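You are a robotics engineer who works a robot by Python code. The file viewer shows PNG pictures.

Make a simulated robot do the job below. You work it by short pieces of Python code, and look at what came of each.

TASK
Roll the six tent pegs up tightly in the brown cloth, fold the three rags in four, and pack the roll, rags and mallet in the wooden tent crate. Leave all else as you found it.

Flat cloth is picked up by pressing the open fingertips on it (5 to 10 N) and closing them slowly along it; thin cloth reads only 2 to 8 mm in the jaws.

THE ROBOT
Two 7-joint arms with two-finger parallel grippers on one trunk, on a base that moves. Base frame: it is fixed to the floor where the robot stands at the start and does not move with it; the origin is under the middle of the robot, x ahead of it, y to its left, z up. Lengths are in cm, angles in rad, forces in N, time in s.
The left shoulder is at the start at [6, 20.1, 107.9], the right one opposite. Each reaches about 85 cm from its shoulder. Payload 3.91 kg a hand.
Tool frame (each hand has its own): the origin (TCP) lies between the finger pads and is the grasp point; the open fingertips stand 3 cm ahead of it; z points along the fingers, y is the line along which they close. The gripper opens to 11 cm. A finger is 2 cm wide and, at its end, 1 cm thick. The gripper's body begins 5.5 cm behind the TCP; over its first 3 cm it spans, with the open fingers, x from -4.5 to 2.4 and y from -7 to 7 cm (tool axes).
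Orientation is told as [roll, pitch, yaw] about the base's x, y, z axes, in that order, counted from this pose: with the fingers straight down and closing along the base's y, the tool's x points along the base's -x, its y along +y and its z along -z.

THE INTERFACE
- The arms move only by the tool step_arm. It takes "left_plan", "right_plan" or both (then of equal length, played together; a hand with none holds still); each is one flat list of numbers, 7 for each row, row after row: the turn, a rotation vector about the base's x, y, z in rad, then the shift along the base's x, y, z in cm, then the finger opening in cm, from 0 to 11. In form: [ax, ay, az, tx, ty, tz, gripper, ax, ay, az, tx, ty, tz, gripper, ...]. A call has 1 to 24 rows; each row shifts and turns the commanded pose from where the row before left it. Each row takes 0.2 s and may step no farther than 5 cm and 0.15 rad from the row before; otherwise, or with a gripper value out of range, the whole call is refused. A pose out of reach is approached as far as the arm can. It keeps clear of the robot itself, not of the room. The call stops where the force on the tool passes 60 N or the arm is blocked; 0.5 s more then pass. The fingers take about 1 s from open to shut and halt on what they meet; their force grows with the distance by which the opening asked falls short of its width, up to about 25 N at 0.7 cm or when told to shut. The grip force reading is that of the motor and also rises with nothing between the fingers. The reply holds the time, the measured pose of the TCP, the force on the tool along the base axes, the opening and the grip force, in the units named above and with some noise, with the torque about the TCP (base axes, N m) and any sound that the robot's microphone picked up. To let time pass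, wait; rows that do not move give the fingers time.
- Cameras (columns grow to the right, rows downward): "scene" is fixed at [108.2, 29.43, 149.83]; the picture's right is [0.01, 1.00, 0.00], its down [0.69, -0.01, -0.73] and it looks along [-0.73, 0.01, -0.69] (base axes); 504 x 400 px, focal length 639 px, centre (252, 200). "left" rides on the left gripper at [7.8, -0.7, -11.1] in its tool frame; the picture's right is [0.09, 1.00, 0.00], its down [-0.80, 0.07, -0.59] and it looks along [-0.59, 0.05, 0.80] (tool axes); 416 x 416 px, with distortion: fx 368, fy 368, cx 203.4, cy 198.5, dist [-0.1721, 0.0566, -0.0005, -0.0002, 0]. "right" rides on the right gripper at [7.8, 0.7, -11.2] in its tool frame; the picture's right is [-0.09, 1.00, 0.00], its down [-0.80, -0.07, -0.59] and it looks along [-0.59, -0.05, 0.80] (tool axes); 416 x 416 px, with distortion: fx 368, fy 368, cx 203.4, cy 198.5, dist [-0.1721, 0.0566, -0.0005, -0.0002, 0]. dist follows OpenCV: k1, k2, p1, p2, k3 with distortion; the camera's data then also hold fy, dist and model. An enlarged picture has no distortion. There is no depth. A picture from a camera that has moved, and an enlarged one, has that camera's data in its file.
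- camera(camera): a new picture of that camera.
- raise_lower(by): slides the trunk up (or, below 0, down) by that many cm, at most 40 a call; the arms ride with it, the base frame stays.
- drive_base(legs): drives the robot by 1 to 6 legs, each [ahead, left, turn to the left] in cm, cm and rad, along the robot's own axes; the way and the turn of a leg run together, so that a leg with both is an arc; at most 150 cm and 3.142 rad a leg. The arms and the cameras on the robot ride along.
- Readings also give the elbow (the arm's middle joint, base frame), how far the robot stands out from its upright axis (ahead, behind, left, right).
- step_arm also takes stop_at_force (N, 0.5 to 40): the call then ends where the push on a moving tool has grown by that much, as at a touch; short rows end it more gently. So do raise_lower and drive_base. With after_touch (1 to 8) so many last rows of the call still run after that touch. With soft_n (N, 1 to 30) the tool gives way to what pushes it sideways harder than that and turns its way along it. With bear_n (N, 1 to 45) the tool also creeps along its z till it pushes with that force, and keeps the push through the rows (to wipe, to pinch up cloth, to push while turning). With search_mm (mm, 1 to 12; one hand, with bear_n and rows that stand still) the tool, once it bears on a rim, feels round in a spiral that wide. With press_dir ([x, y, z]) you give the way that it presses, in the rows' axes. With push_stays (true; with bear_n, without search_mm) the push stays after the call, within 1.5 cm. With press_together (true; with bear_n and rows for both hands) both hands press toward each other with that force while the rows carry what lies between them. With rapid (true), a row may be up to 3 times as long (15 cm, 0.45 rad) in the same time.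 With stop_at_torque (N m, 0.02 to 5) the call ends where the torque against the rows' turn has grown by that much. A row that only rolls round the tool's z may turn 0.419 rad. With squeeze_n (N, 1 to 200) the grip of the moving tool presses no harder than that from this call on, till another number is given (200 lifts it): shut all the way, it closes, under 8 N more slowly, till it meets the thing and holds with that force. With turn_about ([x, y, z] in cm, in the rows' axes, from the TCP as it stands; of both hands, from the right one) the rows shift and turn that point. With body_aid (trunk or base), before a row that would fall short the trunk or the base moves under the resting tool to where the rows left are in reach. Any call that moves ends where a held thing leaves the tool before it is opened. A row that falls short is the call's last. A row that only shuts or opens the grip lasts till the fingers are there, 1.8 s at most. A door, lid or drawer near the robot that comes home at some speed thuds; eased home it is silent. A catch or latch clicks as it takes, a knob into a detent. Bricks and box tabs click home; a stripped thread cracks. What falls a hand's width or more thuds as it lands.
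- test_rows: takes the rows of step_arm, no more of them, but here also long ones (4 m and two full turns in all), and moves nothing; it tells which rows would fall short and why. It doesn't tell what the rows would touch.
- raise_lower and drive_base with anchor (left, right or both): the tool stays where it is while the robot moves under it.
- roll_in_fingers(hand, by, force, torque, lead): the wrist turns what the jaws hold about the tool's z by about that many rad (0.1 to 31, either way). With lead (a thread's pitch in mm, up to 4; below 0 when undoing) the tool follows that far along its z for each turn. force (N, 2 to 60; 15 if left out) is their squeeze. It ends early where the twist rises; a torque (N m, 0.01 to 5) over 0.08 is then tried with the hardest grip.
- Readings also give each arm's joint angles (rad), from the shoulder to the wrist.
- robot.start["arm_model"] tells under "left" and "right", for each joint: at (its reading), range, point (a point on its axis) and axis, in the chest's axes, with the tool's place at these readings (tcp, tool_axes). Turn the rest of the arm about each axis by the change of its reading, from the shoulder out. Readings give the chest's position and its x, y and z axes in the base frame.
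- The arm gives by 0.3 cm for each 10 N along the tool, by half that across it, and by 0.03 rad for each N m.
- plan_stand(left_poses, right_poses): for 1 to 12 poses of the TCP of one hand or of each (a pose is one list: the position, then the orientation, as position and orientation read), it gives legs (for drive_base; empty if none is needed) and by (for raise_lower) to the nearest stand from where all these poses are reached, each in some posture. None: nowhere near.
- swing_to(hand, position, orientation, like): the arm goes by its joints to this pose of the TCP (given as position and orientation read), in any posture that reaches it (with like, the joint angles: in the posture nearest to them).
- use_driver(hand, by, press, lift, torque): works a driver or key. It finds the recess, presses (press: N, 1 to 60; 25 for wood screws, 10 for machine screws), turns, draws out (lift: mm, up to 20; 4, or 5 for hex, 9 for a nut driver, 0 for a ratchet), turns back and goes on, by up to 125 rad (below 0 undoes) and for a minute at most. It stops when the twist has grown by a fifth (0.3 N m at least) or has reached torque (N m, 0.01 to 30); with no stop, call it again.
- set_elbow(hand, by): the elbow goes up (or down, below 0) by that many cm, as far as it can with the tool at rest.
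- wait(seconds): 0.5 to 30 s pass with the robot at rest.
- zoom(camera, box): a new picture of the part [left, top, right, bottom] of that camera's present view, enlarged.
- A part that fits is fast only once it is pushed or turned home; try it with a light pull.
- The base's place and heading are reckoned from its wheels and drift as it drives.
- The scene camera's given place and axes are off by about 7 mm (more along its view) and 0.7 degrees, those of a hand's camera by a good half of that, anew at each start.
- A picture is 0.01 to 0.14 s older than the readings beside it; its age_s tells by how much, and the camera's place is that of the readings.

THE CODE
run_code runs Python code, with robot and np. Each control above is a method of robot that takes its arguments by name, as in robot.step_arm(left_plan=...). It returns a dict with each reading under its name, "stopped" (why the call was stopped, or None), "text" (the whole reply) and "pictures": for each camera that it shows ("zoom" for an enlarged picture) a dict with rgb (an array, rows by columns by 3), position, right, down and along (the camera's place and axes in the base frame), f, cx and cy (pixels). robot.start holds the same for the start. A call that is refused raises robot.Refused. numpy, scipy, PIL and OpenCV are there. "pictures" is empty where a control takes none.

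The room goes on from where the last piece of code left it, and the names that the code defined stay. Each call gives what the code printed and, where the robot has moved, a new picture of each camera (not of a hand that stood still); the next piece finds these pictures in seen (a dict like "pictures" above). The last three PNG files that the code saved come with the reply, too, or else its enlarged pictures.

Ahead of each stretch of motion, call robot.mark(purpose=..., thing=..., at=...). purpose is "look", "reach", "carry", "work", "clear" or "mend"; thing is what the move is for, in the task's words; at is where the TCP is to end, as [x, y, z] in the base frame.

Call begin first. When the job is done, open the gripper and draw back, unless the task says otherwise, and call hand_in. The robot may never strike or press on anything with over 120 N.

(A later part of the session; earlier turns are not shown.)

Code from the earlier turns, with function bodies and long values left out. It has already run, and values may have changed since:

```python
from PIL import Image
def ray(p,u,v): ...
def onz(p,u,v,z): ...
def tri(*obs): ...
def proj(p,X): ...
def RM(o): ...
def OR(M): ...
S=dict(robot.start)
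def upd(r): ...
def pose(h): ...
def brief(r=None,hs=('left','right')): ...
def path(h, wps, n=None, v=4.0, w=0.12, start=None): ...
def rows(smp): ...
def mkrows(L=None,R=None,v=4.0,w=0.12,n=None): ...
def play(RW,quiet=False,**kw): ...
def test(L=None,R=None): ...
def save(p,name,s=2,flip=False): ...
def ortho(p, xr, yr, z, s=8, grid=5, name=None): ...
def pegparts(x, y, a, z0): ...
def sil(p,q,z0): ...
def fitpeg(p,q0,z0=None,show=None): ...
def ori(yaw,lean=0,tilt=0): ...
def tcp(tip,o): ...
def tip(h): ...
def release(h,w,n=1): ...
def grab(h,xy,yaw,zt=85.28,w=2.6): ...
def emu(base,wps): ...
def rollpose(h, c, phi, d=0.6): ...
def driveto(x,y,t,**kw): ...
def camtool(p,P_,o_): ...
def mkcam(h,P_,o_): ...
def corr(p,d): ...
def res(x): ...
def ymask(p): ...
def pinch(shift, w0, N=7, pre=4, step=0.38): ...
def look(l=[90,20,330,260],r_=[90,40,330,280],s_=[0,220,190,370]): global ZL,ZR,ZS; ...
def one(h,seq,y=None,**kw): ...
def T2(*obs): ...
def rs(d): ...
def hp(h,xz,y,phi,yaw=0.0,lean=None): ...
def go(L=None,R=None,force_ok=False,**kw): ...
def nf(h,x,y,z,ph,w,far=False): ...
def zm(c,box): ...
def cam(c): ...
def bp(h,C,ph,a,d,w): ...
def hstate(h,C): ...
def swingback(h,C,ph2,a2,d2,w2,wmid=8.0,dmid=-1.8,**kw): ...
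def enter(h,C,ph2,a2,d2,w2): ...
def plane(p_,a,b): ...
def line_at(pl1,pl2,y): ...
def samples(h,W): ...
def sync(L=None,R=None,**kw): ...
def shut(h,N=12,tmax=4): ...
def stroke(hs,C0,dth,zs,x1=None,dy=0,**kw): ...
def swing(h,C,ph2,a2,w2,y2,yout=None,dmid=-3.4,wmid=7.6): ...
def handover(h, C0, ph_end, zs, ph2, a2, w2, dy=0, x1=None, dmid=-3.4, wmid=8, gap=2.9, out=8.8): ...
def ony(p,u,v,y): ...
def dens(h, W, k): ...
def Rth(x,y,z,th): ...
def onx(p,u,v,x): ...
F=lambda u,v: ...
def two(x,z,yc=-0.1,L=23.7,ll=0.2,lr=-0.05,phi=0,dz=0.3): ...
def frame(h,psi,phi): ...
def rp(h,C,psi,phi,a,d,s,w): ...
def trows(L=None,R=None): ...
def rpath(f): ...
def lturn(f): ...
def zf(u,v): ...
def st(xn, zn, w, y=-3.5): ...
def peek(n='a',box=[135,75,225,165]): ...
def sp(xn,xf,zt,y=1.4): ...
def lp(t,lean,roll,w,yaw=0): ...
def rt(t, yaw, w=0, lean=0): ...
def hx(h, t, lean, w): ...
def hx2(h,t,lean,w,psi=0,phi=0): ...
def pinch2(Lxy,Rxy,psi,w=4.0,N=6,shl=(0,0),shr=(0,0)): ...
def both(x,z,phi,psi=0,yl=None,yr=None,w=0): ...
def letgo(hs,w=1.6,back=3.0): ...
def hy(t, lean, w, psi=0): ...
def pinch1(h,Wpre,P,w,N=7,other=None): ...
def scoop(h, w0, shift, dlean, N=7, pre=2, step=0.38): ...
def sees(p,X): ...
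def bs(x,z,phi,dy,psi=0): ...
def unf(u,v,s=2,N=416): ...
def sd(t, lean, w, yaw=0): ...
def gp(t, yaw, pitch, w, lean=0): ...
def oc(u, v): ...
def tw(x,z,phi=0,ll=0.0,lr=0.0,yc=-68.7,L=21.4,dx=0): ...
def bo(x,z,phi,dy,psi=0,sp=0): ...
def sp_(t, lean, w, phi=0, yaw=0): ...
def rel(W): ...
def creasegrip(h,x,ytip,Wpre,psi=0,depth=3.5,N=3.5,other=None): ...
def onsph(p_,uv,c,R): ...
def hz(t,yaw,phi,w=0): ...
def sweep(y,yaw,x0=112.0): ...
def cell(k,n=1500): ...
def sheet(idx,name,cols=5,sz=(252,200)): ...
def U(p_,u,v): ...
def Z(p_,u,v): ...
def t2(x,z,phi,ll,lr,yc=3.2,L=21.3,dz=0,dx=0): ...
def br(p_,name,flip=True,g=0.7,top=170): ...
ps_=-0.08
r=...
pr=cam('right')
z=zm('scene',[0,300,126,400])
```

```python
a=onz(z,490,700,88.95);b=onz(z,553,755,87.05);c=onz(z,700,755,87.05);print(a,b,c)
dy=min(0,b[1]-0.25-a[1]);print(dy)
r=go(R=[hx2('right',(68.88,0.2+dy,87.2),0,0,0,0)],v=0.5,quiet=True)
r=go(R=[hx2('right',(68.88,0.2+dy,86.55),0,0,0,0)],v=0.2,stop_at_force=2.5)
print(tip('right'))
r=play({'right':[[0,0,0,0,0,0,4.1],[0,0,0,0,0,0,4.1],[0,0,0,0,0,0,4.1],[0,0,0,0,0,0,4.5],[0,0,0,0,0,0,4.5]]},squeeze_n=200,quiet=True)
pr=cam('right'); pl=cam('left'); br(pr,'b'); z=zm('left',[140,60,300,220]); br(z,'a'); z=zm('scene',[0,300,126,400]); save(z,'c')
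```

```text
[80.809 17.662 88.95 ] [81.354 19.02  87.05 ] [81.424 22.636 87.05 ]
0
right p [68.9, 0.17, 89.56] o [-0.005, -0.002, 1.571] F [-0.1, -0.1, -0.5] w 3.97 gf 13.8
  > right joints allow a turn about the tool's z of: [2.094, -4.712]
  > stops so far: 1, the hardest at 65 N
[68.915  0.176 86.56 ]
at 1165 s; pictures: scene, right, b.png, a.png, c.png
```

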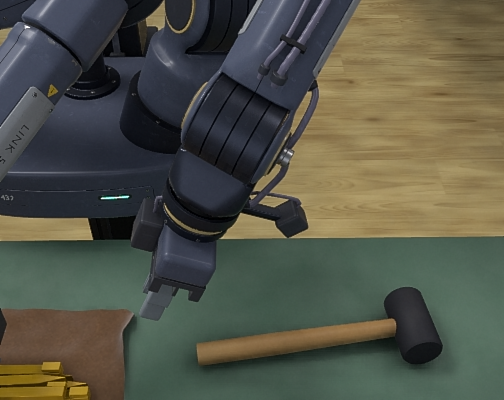

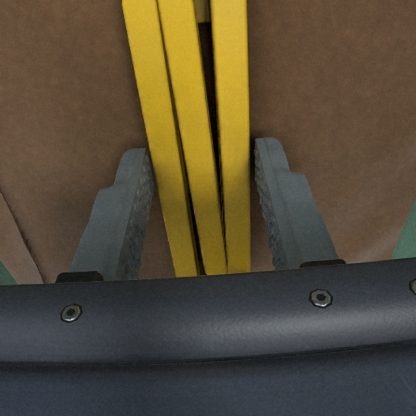

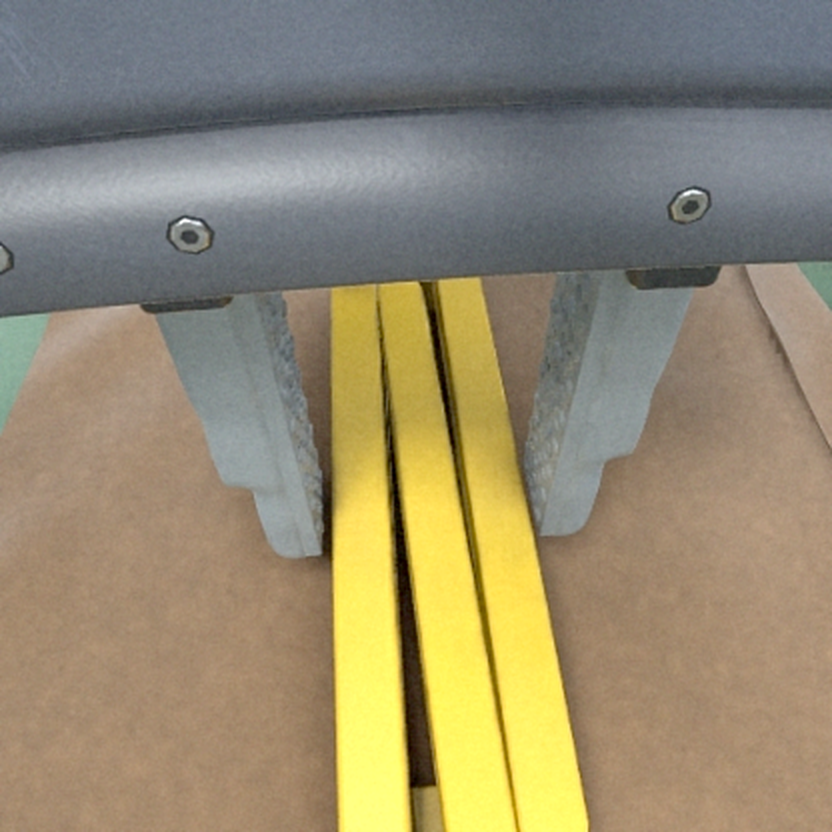

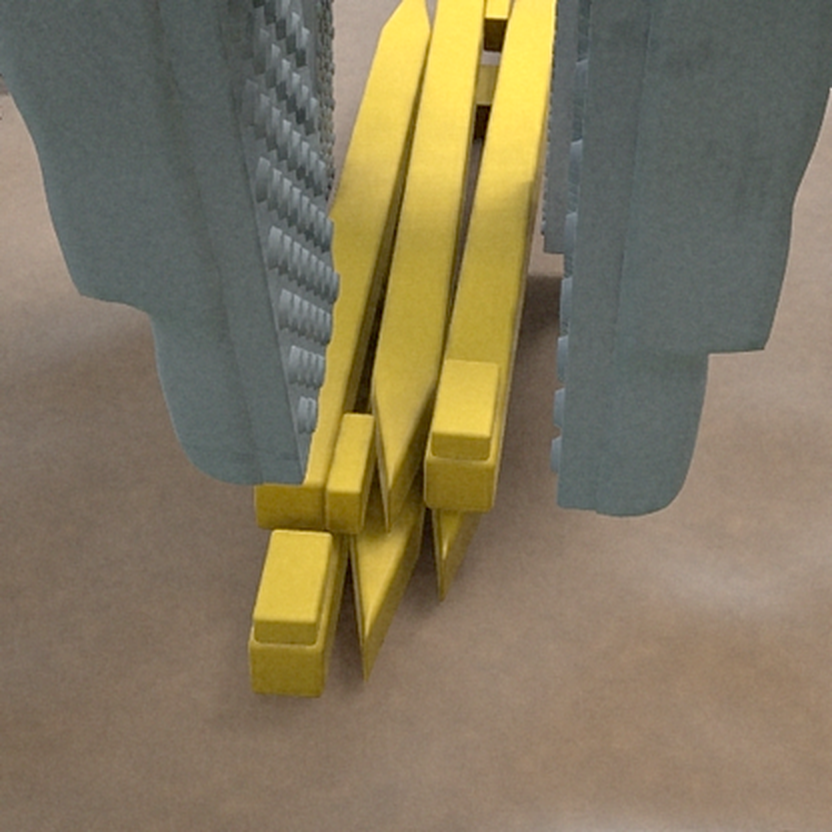

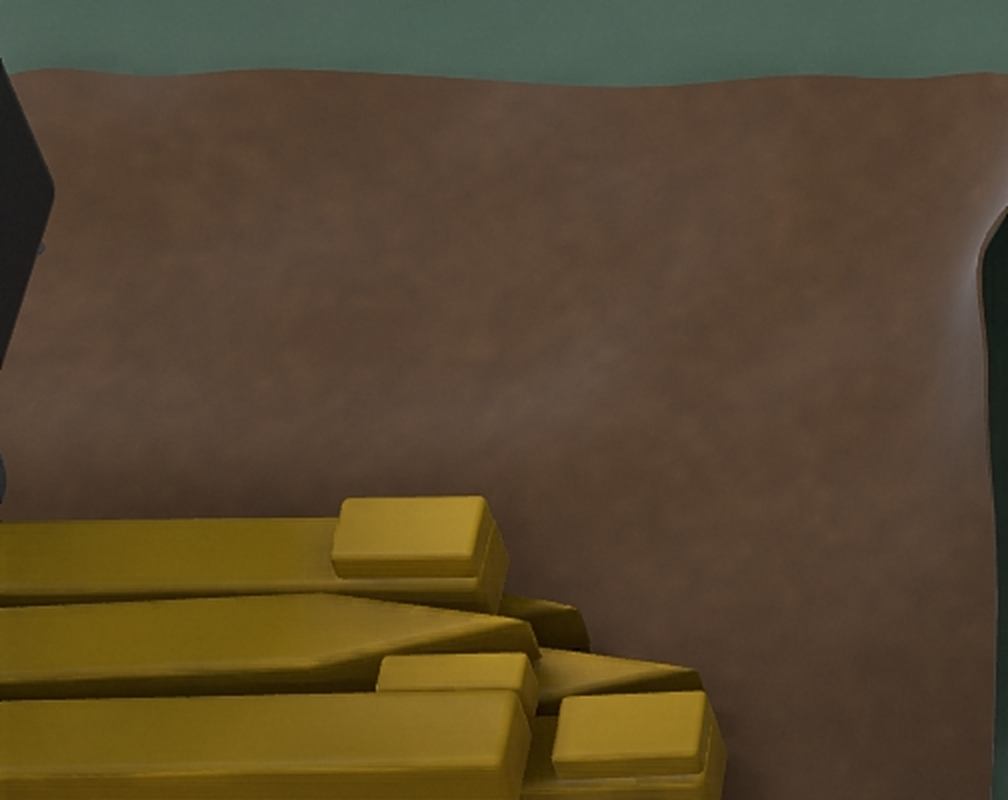

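```python
robot.mark(purpose='reach',thing='brown cloth (near corners)',at=[60,-10.5,94.5])
WR=[hx2('right',(68.9,0.1,90),0,4.6,0,0),hx2('right',(66,-4,92.5),0,4.3,0,0),hx2('right',(60.5,-10.0,92),0,4,0,0)]
WL=[hx2('left',(65,18,96.5),0.3,3,0,0),hx2('left',(62.5,15.5,94),0.15,4,0,0),hx2('left',(60,13.3,92),0,4,0,0)]
r=play({'right':dens('right',WR,3),'left':dens('left',WL,3)})
pr=cam('right'); pl=cam('left')
a=ortho(pl,(52,76),(-4,20),85.3,s=22,grid=2); b=ortho(pr,(52,76),(-18,6),85.3,s=22,grid=2)
im=Image.new('RGB',(a.size[0]*2,a.size[1])); im.paste(a,(0,0)); im.paste(b,(a.size[0],0)); im.save('o.png')
br(pr,'b');br(pl,'a')
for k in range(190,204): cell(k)
```

```text
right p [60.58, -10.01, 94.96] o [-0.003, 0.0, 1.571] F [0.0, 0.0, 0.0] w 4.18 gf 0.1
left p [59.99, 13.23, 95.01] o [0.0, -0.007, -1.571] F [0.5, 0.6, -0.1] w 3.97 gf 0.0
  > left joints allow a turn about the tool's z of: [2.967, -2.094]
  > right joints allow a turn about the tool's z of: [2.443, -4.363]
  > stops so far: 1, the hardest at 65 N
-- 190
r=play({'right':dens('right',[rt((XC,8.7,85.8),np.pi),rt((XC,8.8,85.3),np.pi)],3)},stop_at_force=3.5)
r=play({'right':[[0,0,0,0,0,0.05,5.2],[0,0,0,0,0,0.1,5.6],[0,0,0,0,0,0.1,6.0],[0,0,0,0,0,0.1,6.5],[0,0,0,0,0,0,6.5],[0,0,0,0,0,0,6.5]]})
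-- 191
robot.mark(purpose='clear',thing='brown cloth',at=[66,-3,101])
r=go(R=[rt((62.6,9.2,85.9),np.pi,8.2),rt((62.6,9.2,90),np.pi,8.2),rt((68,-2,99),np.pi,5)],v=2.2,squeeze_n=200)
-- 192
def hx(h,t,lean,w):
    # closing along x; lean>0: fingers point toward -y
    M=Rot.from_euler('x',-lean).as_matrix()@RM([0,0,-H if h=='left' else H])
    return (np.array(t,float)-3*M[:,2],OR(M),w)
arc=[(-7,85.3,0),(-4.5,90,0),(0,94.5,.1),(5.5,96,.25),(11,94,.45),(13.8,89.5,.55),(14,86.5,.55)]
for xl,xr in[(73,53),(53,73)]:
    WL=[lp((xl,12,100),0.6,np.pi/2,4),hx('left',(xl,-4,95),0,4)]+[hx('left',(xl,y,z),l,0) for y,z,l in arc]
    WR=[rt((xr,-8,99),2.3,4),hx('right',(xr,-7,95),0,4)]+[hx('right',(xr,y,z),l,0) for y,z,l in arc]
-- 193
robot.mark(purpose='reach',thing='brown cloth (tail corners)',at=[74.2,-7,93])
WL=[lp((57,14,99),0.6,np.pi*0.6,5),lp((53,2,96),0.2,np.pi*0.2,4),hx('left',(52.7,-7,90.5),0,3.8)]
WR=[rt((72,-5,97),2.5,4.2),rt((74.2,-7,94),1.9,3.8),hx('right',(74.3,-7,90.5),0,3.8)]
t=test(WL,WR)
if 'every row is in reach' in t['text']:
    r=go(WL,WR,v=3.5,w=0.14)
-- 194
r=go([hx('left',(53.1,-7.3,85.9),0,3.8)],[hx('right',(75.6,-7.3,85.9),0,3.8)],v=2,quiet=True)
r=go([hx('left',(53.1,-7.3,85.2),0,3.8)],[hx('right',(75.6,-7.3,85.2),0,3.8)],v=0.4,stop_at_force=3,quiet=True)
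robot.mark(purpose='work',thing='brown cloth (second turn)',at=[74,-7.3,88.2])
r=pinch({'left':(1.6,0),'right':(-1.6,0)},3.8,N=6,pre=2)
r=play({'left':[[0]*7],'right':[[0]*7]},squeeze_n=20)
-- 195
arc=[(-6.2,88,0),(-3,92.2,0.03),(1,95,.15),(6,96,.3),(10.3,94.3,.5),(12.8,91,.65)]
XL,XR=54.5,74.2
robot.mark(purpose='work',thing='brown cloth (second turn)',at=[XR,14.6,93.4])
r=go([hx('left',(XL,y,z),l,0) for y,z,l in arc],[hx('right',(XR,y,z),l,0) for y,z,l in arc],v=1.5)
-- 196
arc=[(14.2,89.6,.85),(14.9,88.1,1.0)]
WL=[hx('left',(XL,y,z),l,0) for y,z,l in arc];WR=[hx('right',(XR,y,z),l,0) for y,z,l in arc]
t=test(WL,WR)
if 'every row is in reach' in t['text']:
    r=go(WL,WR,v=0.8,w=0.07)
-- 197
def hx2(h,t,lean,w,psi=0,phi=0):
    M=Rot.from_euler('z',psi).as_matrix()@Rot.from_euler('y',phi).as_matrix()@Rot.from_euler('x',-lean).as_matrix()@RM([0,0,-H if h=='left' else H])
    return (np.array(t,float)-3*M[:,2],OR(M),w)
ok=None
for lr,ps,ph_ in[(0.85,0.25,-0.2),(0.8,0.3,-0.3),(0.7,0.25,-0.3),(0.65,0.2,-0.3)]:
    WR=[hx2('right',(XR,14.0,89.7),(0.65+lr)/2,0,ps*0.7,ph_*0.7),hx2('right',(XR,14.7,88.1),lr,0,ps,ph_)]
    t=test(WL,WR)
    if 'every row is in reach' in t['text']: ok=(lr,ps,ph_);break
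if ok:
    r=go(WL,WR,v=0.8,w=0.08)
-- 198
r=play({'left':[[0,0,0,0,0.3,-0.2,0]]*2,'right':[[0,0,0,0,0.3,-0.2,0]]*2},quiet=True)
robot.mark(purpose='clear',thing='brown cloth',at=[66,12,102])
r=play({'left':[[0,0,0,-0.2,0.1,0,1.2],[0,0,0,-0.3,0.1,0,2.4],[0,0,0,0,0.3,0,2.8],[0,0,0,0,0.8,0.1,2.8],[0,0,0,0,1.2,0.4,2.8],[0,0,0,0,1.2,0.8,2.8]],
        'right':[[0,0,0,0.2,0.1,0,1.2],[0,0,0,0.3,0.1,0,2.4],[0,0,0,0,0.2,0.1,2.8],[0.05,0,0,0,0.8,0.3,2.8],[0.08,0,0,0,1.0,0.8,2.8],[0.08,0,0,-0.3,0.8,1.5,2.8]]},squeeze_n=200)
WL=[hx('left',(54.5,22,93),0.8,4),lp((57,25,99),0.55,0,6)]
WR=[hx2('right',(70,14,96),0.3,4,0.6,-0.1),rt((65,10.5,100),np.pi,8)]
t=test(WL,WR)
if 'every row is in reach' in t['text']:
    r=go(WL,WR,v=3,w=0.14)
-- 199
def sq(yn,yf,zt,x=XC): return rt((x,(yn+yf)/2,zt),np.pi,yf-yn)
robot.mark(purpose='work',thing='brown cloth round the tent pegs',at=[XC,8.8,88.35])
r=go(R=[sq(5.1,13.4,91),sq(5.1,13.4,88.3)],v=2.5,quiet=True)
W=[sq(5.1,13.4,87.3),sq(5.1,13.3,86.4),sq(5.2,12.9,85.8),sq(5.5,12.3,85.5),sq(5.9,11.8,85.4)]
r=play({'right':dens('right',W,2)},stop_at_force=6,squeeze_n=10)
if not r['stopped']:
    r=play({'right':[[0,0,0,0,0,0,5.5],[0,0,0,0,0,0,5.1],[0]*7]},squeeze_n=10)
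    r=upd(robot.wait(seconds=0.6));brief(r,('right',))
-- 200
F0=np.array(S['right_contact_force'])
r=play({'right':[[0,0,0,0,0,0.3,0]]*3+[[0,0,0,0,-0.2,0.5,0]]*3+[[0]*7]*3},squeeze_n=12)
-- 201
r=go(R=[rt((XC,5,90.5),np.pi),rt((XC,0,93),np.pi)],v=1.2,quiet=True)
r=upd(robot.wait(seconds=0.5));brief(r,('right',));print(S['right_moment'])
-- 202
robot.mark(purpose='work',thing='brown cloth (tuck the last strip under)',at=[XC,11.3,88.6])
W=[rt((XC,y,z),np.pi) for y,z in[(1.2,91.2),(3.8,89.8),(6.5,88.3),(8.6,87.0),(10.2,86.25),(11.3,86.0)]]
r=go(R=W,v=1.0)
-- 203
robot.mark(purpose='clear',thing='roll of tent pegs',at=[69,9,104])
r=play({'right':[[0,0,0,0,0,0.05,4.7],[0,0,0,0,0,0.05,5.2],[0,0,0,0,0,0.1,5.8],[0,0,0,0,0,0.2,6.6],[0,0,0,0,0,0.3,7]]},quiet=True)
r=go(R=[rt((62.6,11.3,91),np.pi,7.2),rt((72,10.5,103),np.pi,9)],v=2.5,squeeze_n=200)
at 1168 s; pictures: scene, right, left, o.png, b.png, a.png
```

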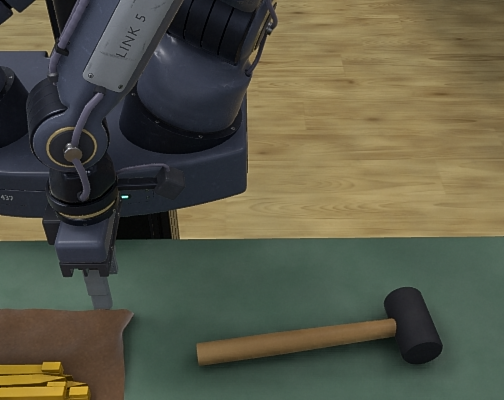

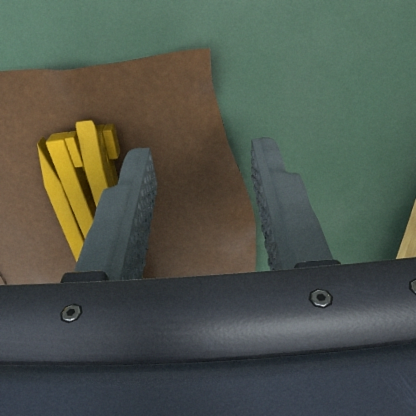

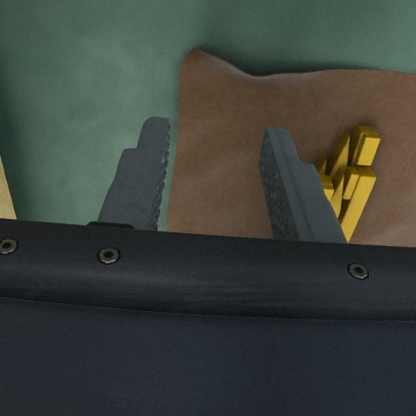

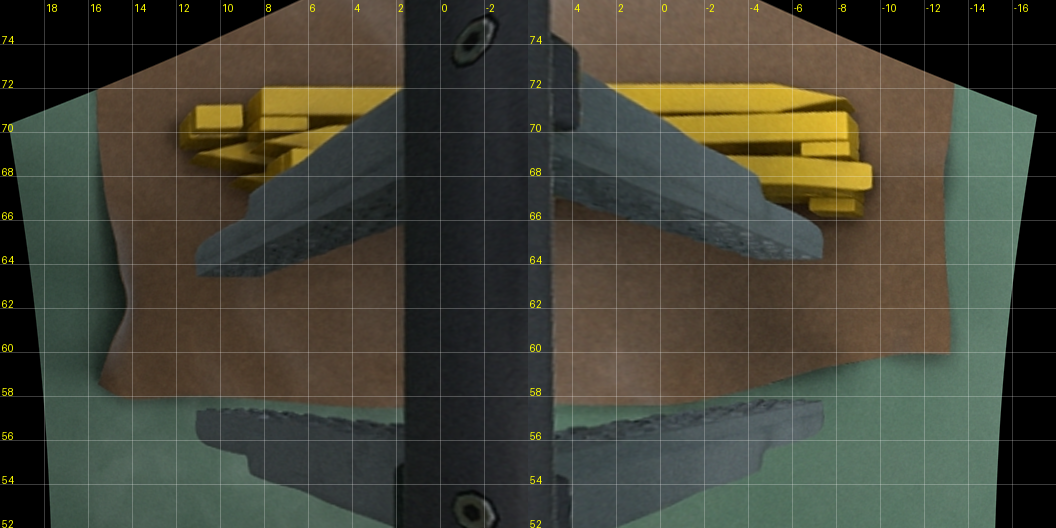

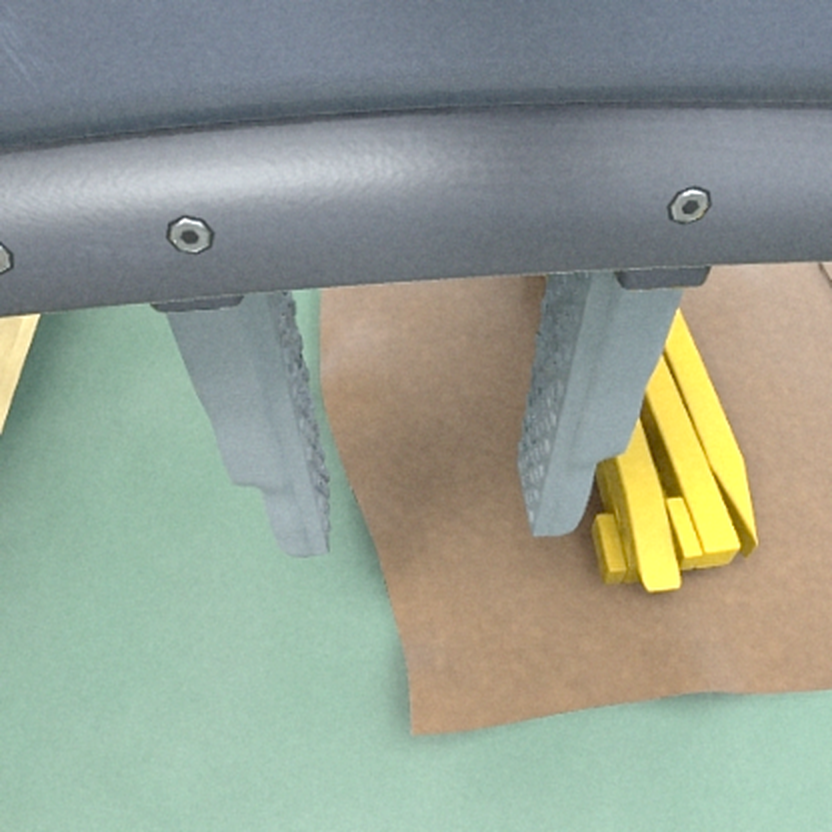

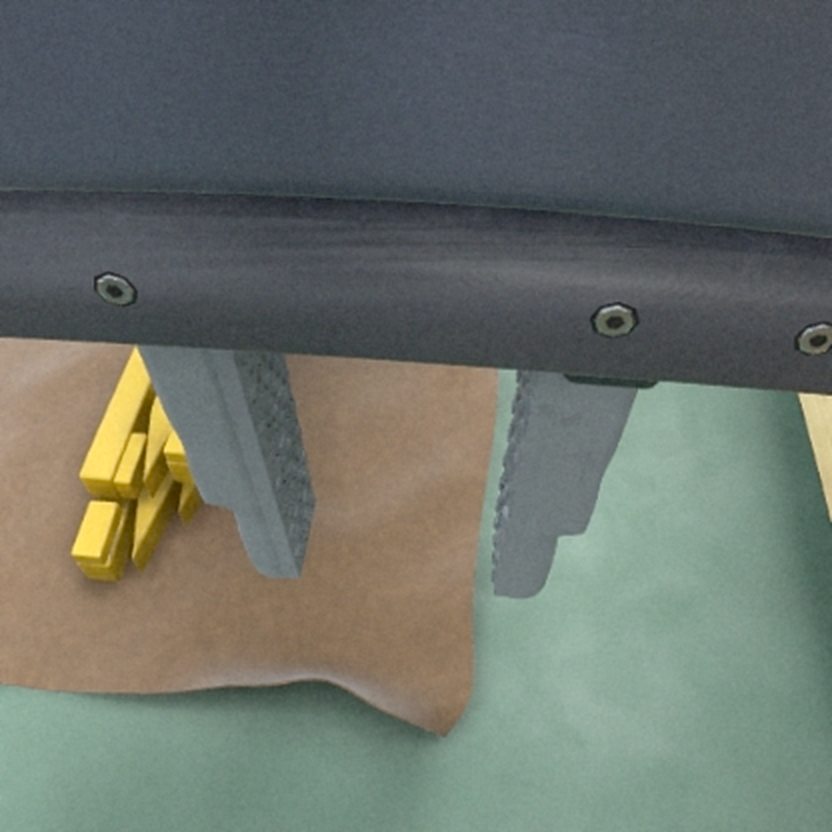

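```python
n=0
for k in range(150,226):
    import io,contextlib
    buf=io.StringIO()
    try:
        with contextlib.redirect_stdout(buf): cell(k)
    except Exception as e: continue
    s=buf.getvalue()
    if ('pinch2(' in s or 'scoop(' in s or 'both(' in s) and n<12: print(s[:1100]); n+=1
```

```text
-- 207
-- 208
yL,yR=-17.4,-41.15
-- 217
at 1168 s; pictures: none, as the robot has not moved
```

```python
w=3.2
Lp=(58.75,13.6);Rp=(60.7,-11.2)
robot.mark(purpose='reach',thing='brown cloth (near corners)',at=[*Rp,88.2])
go([hx2('left',(*Lp,88.5),0,w,0,-0.05),hx2('left',(*Lp,85.9),0,w,0,-0.05)],[hx2('right',(*Rp,88.5),0,w,0,-0.05),hx2('right',(*Rp,85.9),0,w,0,-0.05)],v=2,quiet=True,squeeze_n=200)
go([hx2('left',(*Lp,85.2),0,w,0,-0.05)],[hx2('right',(*Rp,85.2),0,w,0,-0.05)],v=0.4,stop_at_force=3,quiet=True)
robot.mark(purpose='work',thing='brown cloth (first flap over the pegs)',at=[Rp[0]+1.6,Rp[1],88.2])
r=pinch({'left':(1.6,0),'right':(1.6,0)},w,N=6,pre=2)
if min(S['left_grasp_force'],S['right_grasp_force'])<12: r=play({'left':[[0]*7],'right':[[0]*7]},squeeze_n=20)
pr=cam('right'); pl=cam('left')
z=zm('left',[130,40,290,200]);br(z,'a');z=zm('right',[120,60,280,220]);br(z,'b')
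```

```text
left p [60.2, 13.61, 88.12] o [0.051, 0.002, -1.573] F [-0.7, 0.2, 6.7] w 0.23 gf 5.6
right p [62.15, -11.23, 88.1] o [-0.047, -0.005, 1.569] F [-1.4, 0.0, 6.6] w 0.2 gf 15.1
  > left joints allow a turn about the tool's z of: [3.142, -0.873]
  > right joints allow a turn about the tool's z of: [2.618, -3.316]
  > stops so far: 1, the hardest at 65 N
left p [60.22, 13.61, 88.13] o [0.052, 0.0, -1.573] F [0.3, -0.2, 5.4] w 0.17 gf 24.6
right p [62.16, -11.23, 88.1] o [-0.047, -0.005, 1.569] F [-1.5, 0.2, 7.4] w 0.2 gf 14.9
  > left joints allow a turn about the tool's z of: [3.142, -0.873]
  > right joints allow a turn about the tool's z of: [2.618, -3.316]
  > stops so far: 1, the hardest at 65 N
at 1174 s; pictures: scene, right, left, a.png, b.png
```

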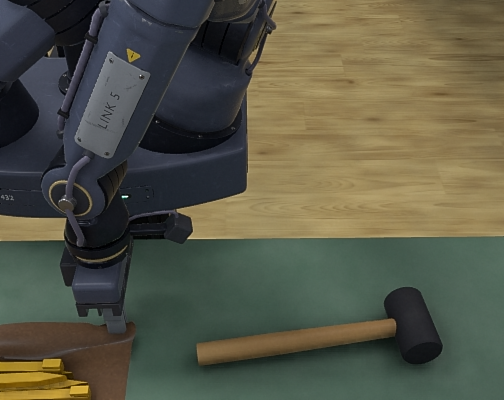

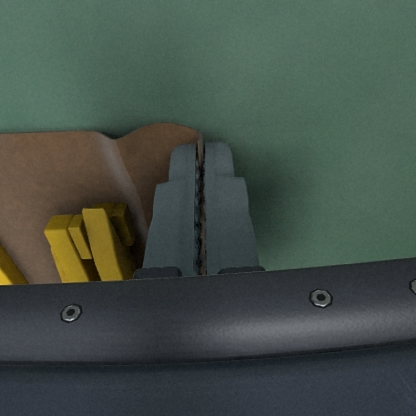

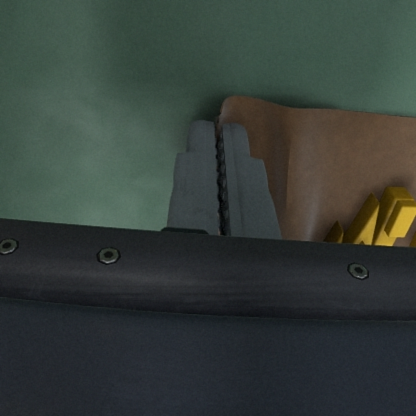

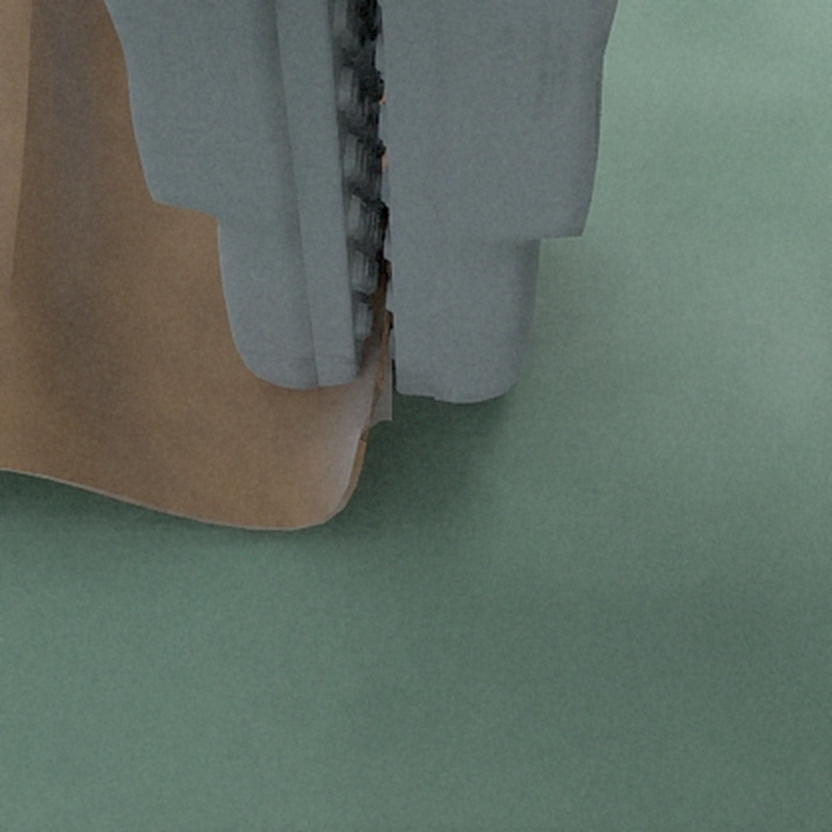

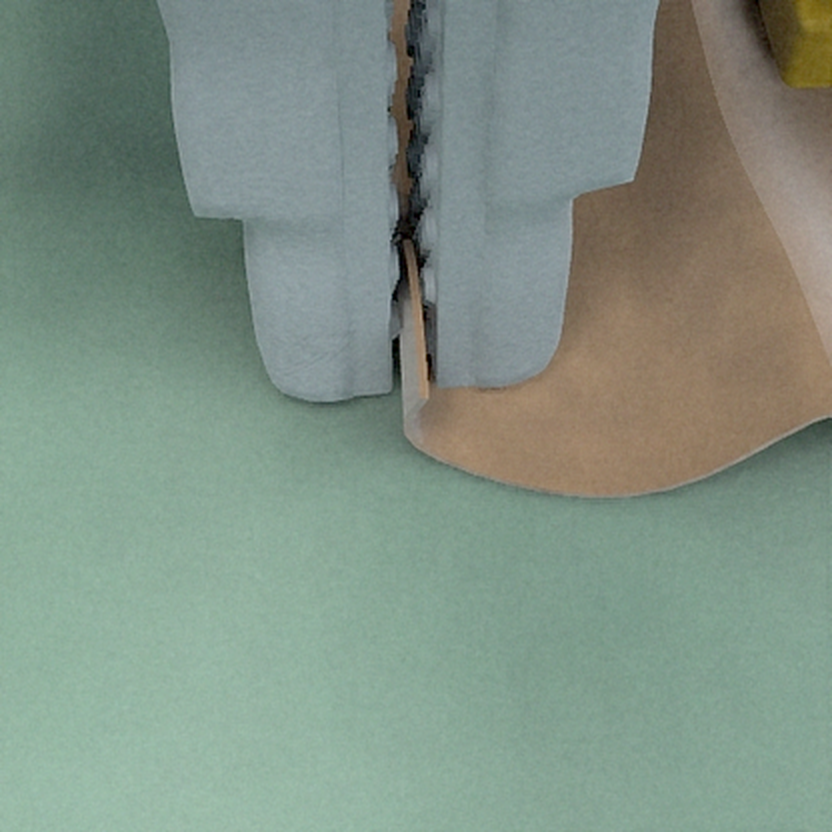

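```python
def two(xl,zl,xr,zr,phi,yl=13.6,yr=-11.2,psi=0,w=0):
    return hx2('left',(xl,yl,zl),0,w,psi,phi),hx2('right',(xr,yr,zr),0,w,psi,phi)
arc=[two(60.2,86.3,62.1,86.2,-0.05),two(60.7,88.6,62.4,88,0),two(63.3,91.4,64.3,90,0.15),two(67,92.4,67,90.7,0.35),two(69.5,91.8,68.7,90.4,0.55)]
end=[two(71.3,90.1,69.9,89.4,0.72),two(72.0,88.5,70.6,88.4,0.8)]
t=test([s[0] for s in arc+end],[s[1] for s in arc+end])
if 'every row is in reach' in t['text']:
    r=go([s[0] for s in arc],[s[1] for s in arc],v=1.1,w=0.07,squeeze_n=200)
    pr=cam('right'); pl=cam('left'); br(pl,'a');br(pr,'b'); z=zm('scene',[0,280,152,400]); save(z,'c')
```

```text
every row is in reach
left p [71.07, 13.61, 94.18] o [-0.551, 0.005, -1.569] F [-0.7, 0.7, -0.1] w 0.17 gf 24.9
right p [70.23, -11.21, 92.74] o [0.55, 0.0, 1.573] F [0.1, -0.5, 0.1] w 0.2 gf 24.6
  > left joints allow a turn about the tool's z of: [2.443, -4.538]
  > right joints allow a turn about the tool's z of: [2.269, -4.363]
  > stops so far: 1, the hardest at 65 N
at 1178 s; pictures: scene, right, left, a.png, b.png, c.png
```

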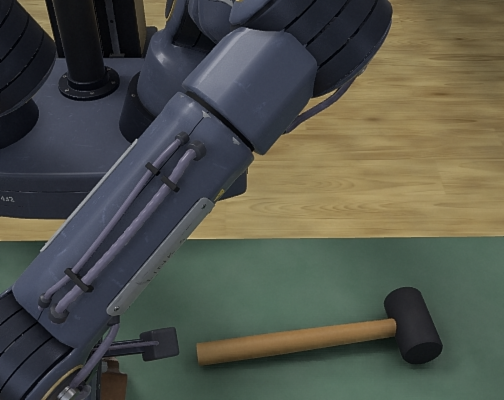

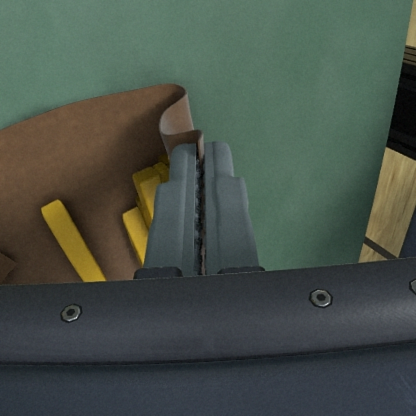

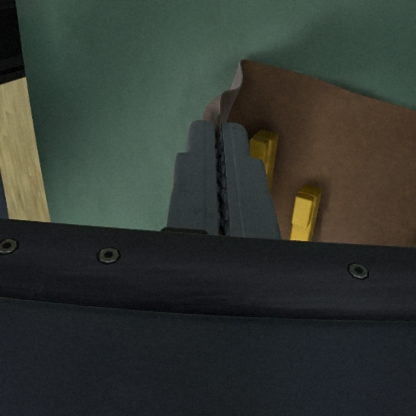

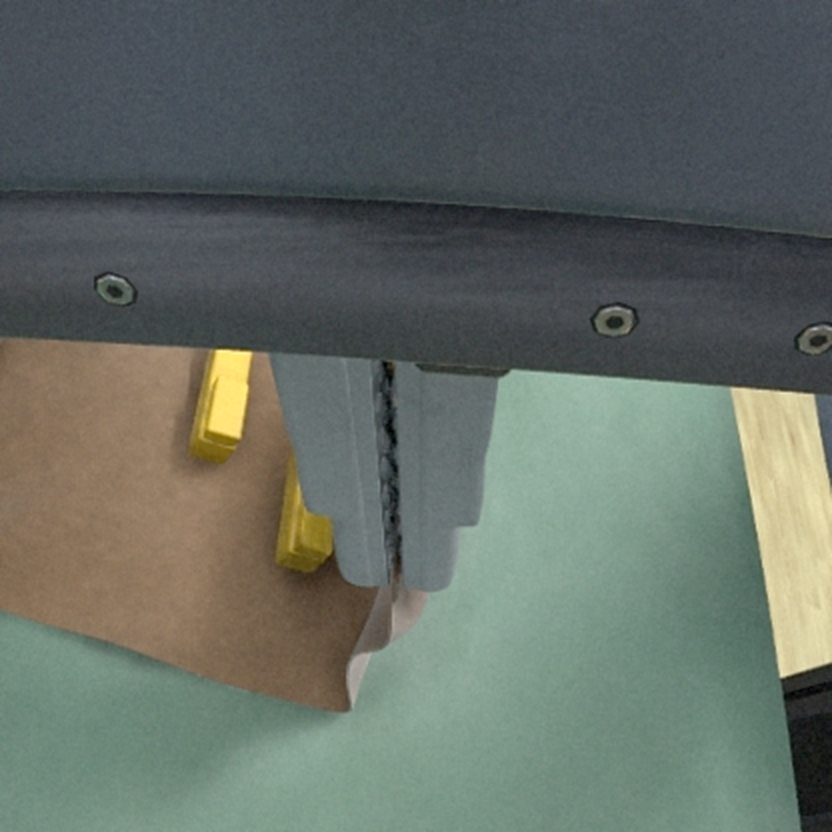

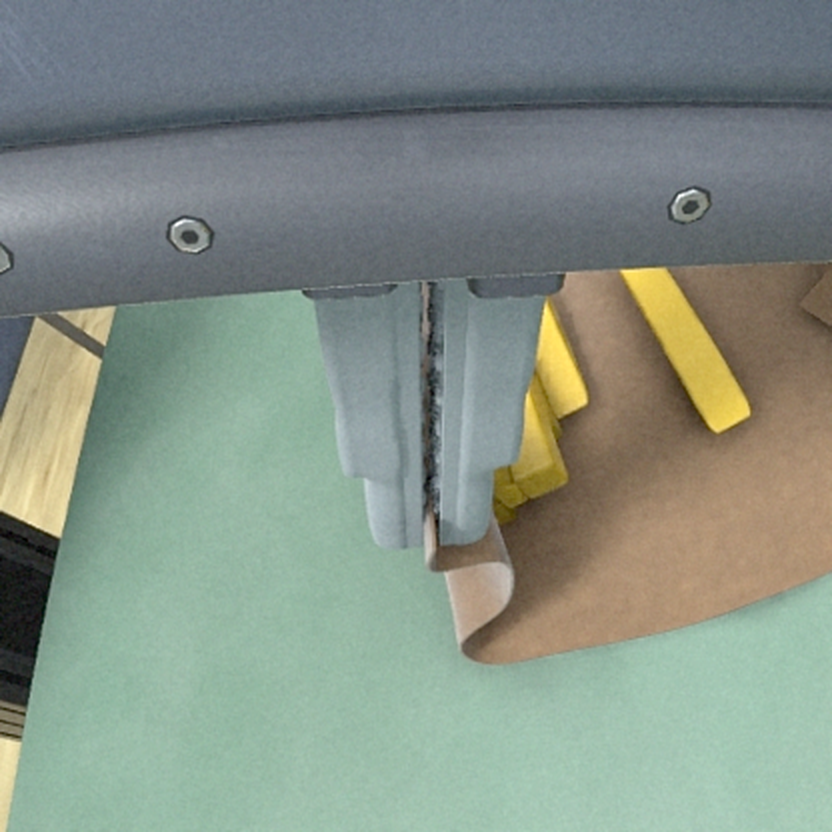

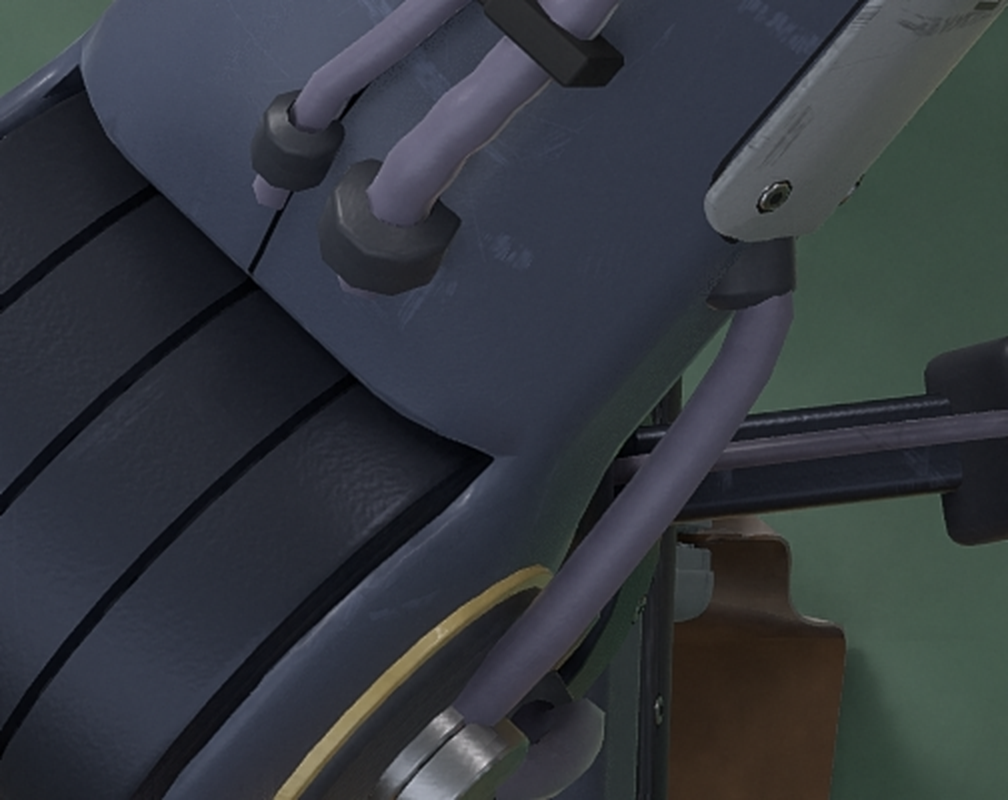

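```python
z=zm('right',[20,60,240,280]);br(z,'a',top=140);z=zm('left',[170,30,380,240]);br(z,'b',top=140)
a=ortho(pl,(60,84),(-4,20),86.4,s=22,grid=2); b=ortho(pr,(60,84),(-18,6),86.4,s=22,grid=2)
im=Image.new('RGB',(a.size[0]*2,a.size[1])); im.paste(a,(0,0)); im.paste(b,(a.size[0],0)); im.save('o.png')
```

```text
at 1178 s; pictures: a.png, b.png, o.png
```

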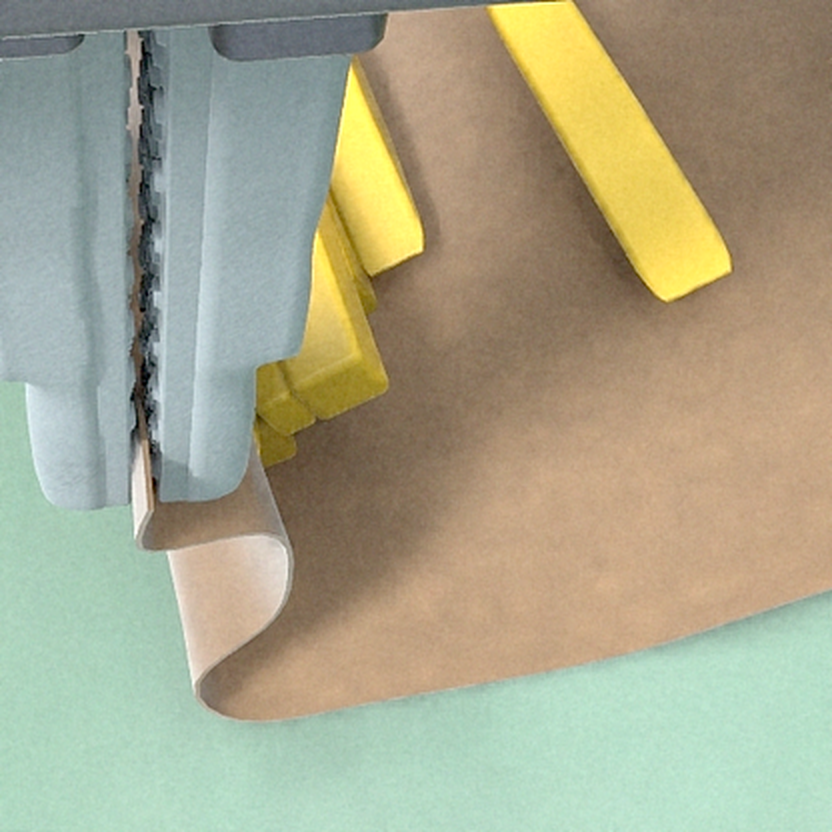

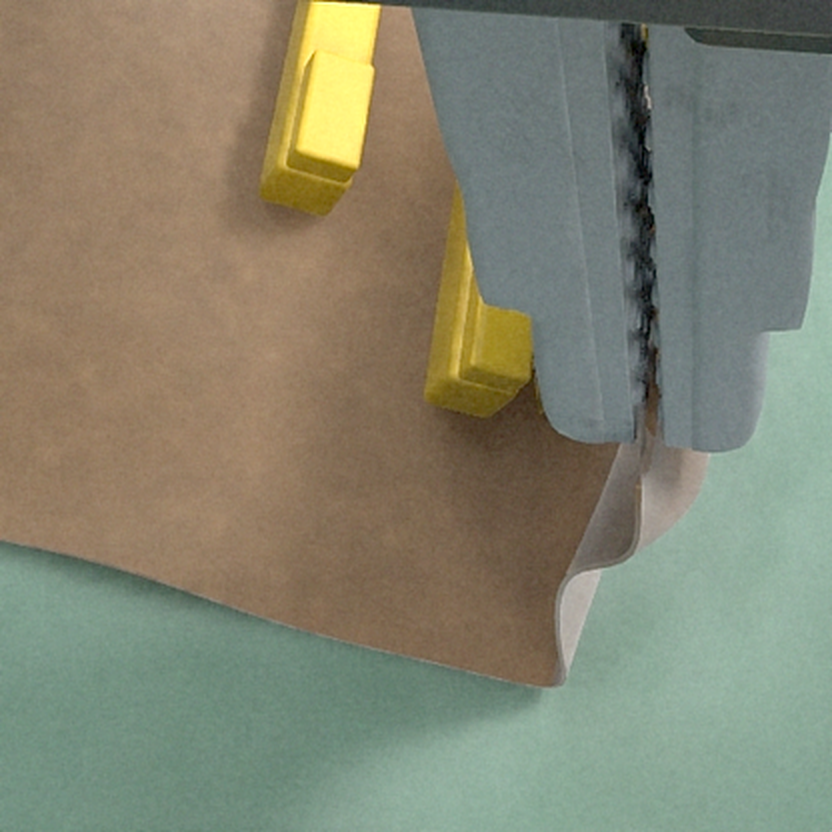

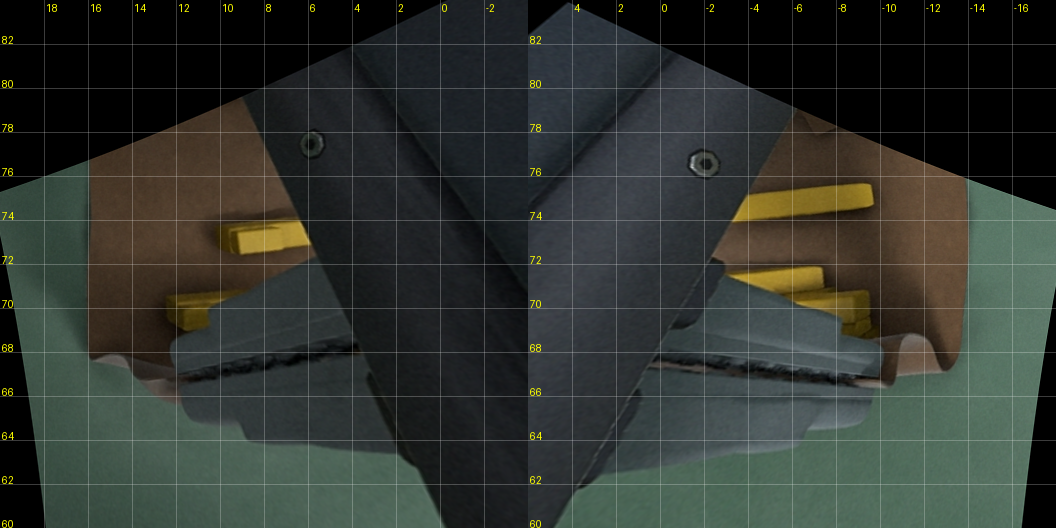

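```python
robot.mark(purpose='mend',thing='tent peg that fell off the stack',at=[76,2,88.5])
back=[two(66.5,92.2,67,90.9,0.33),two(62.8,91.0,65.3,90.8,0.15),two(60.0,88.4,64.3,90.5,0.05),two(59.3,85.9,64.0,90.4,0.0)]
r=go([s[0] for s in back],[s[1] for s in back],v=1.5,w=0.09,quiet=True)
r=letgo(['left'],w=2.0,back=3.6)
WL=[hx2('left',(64,11,93),0.1,1.5,0.03,0),hx2('left',(72,5,92.5),0.2,0,0.08,0.05),hx2('left',(76.2,2,90),0.25,0,0.1,0.1)]
t=test(L=WL)
if 'every row is in reach' in t['text']:
    r=go(L=WL,v=2.5)
pr=cam('right'); pl=cam('left'); br(pl,'a');br(pr,'b'); z=zm('scene',[0,280,152,400]); save(z,'c')
```

```text
every row is in reach
left p [76.43, 2.81, 92.92] o [-0.108, -0.248, -1.443] F [0.1, 0.6, -0.6] w 0.0 gf 17.2
  > left joints allow a turn about the tool's z of: [2.618, -2.443]
  > stops so far: 1, the hardest at 65 N
at 1185 s; pictures: scene, right, left, a.png, b.png, c.png
```

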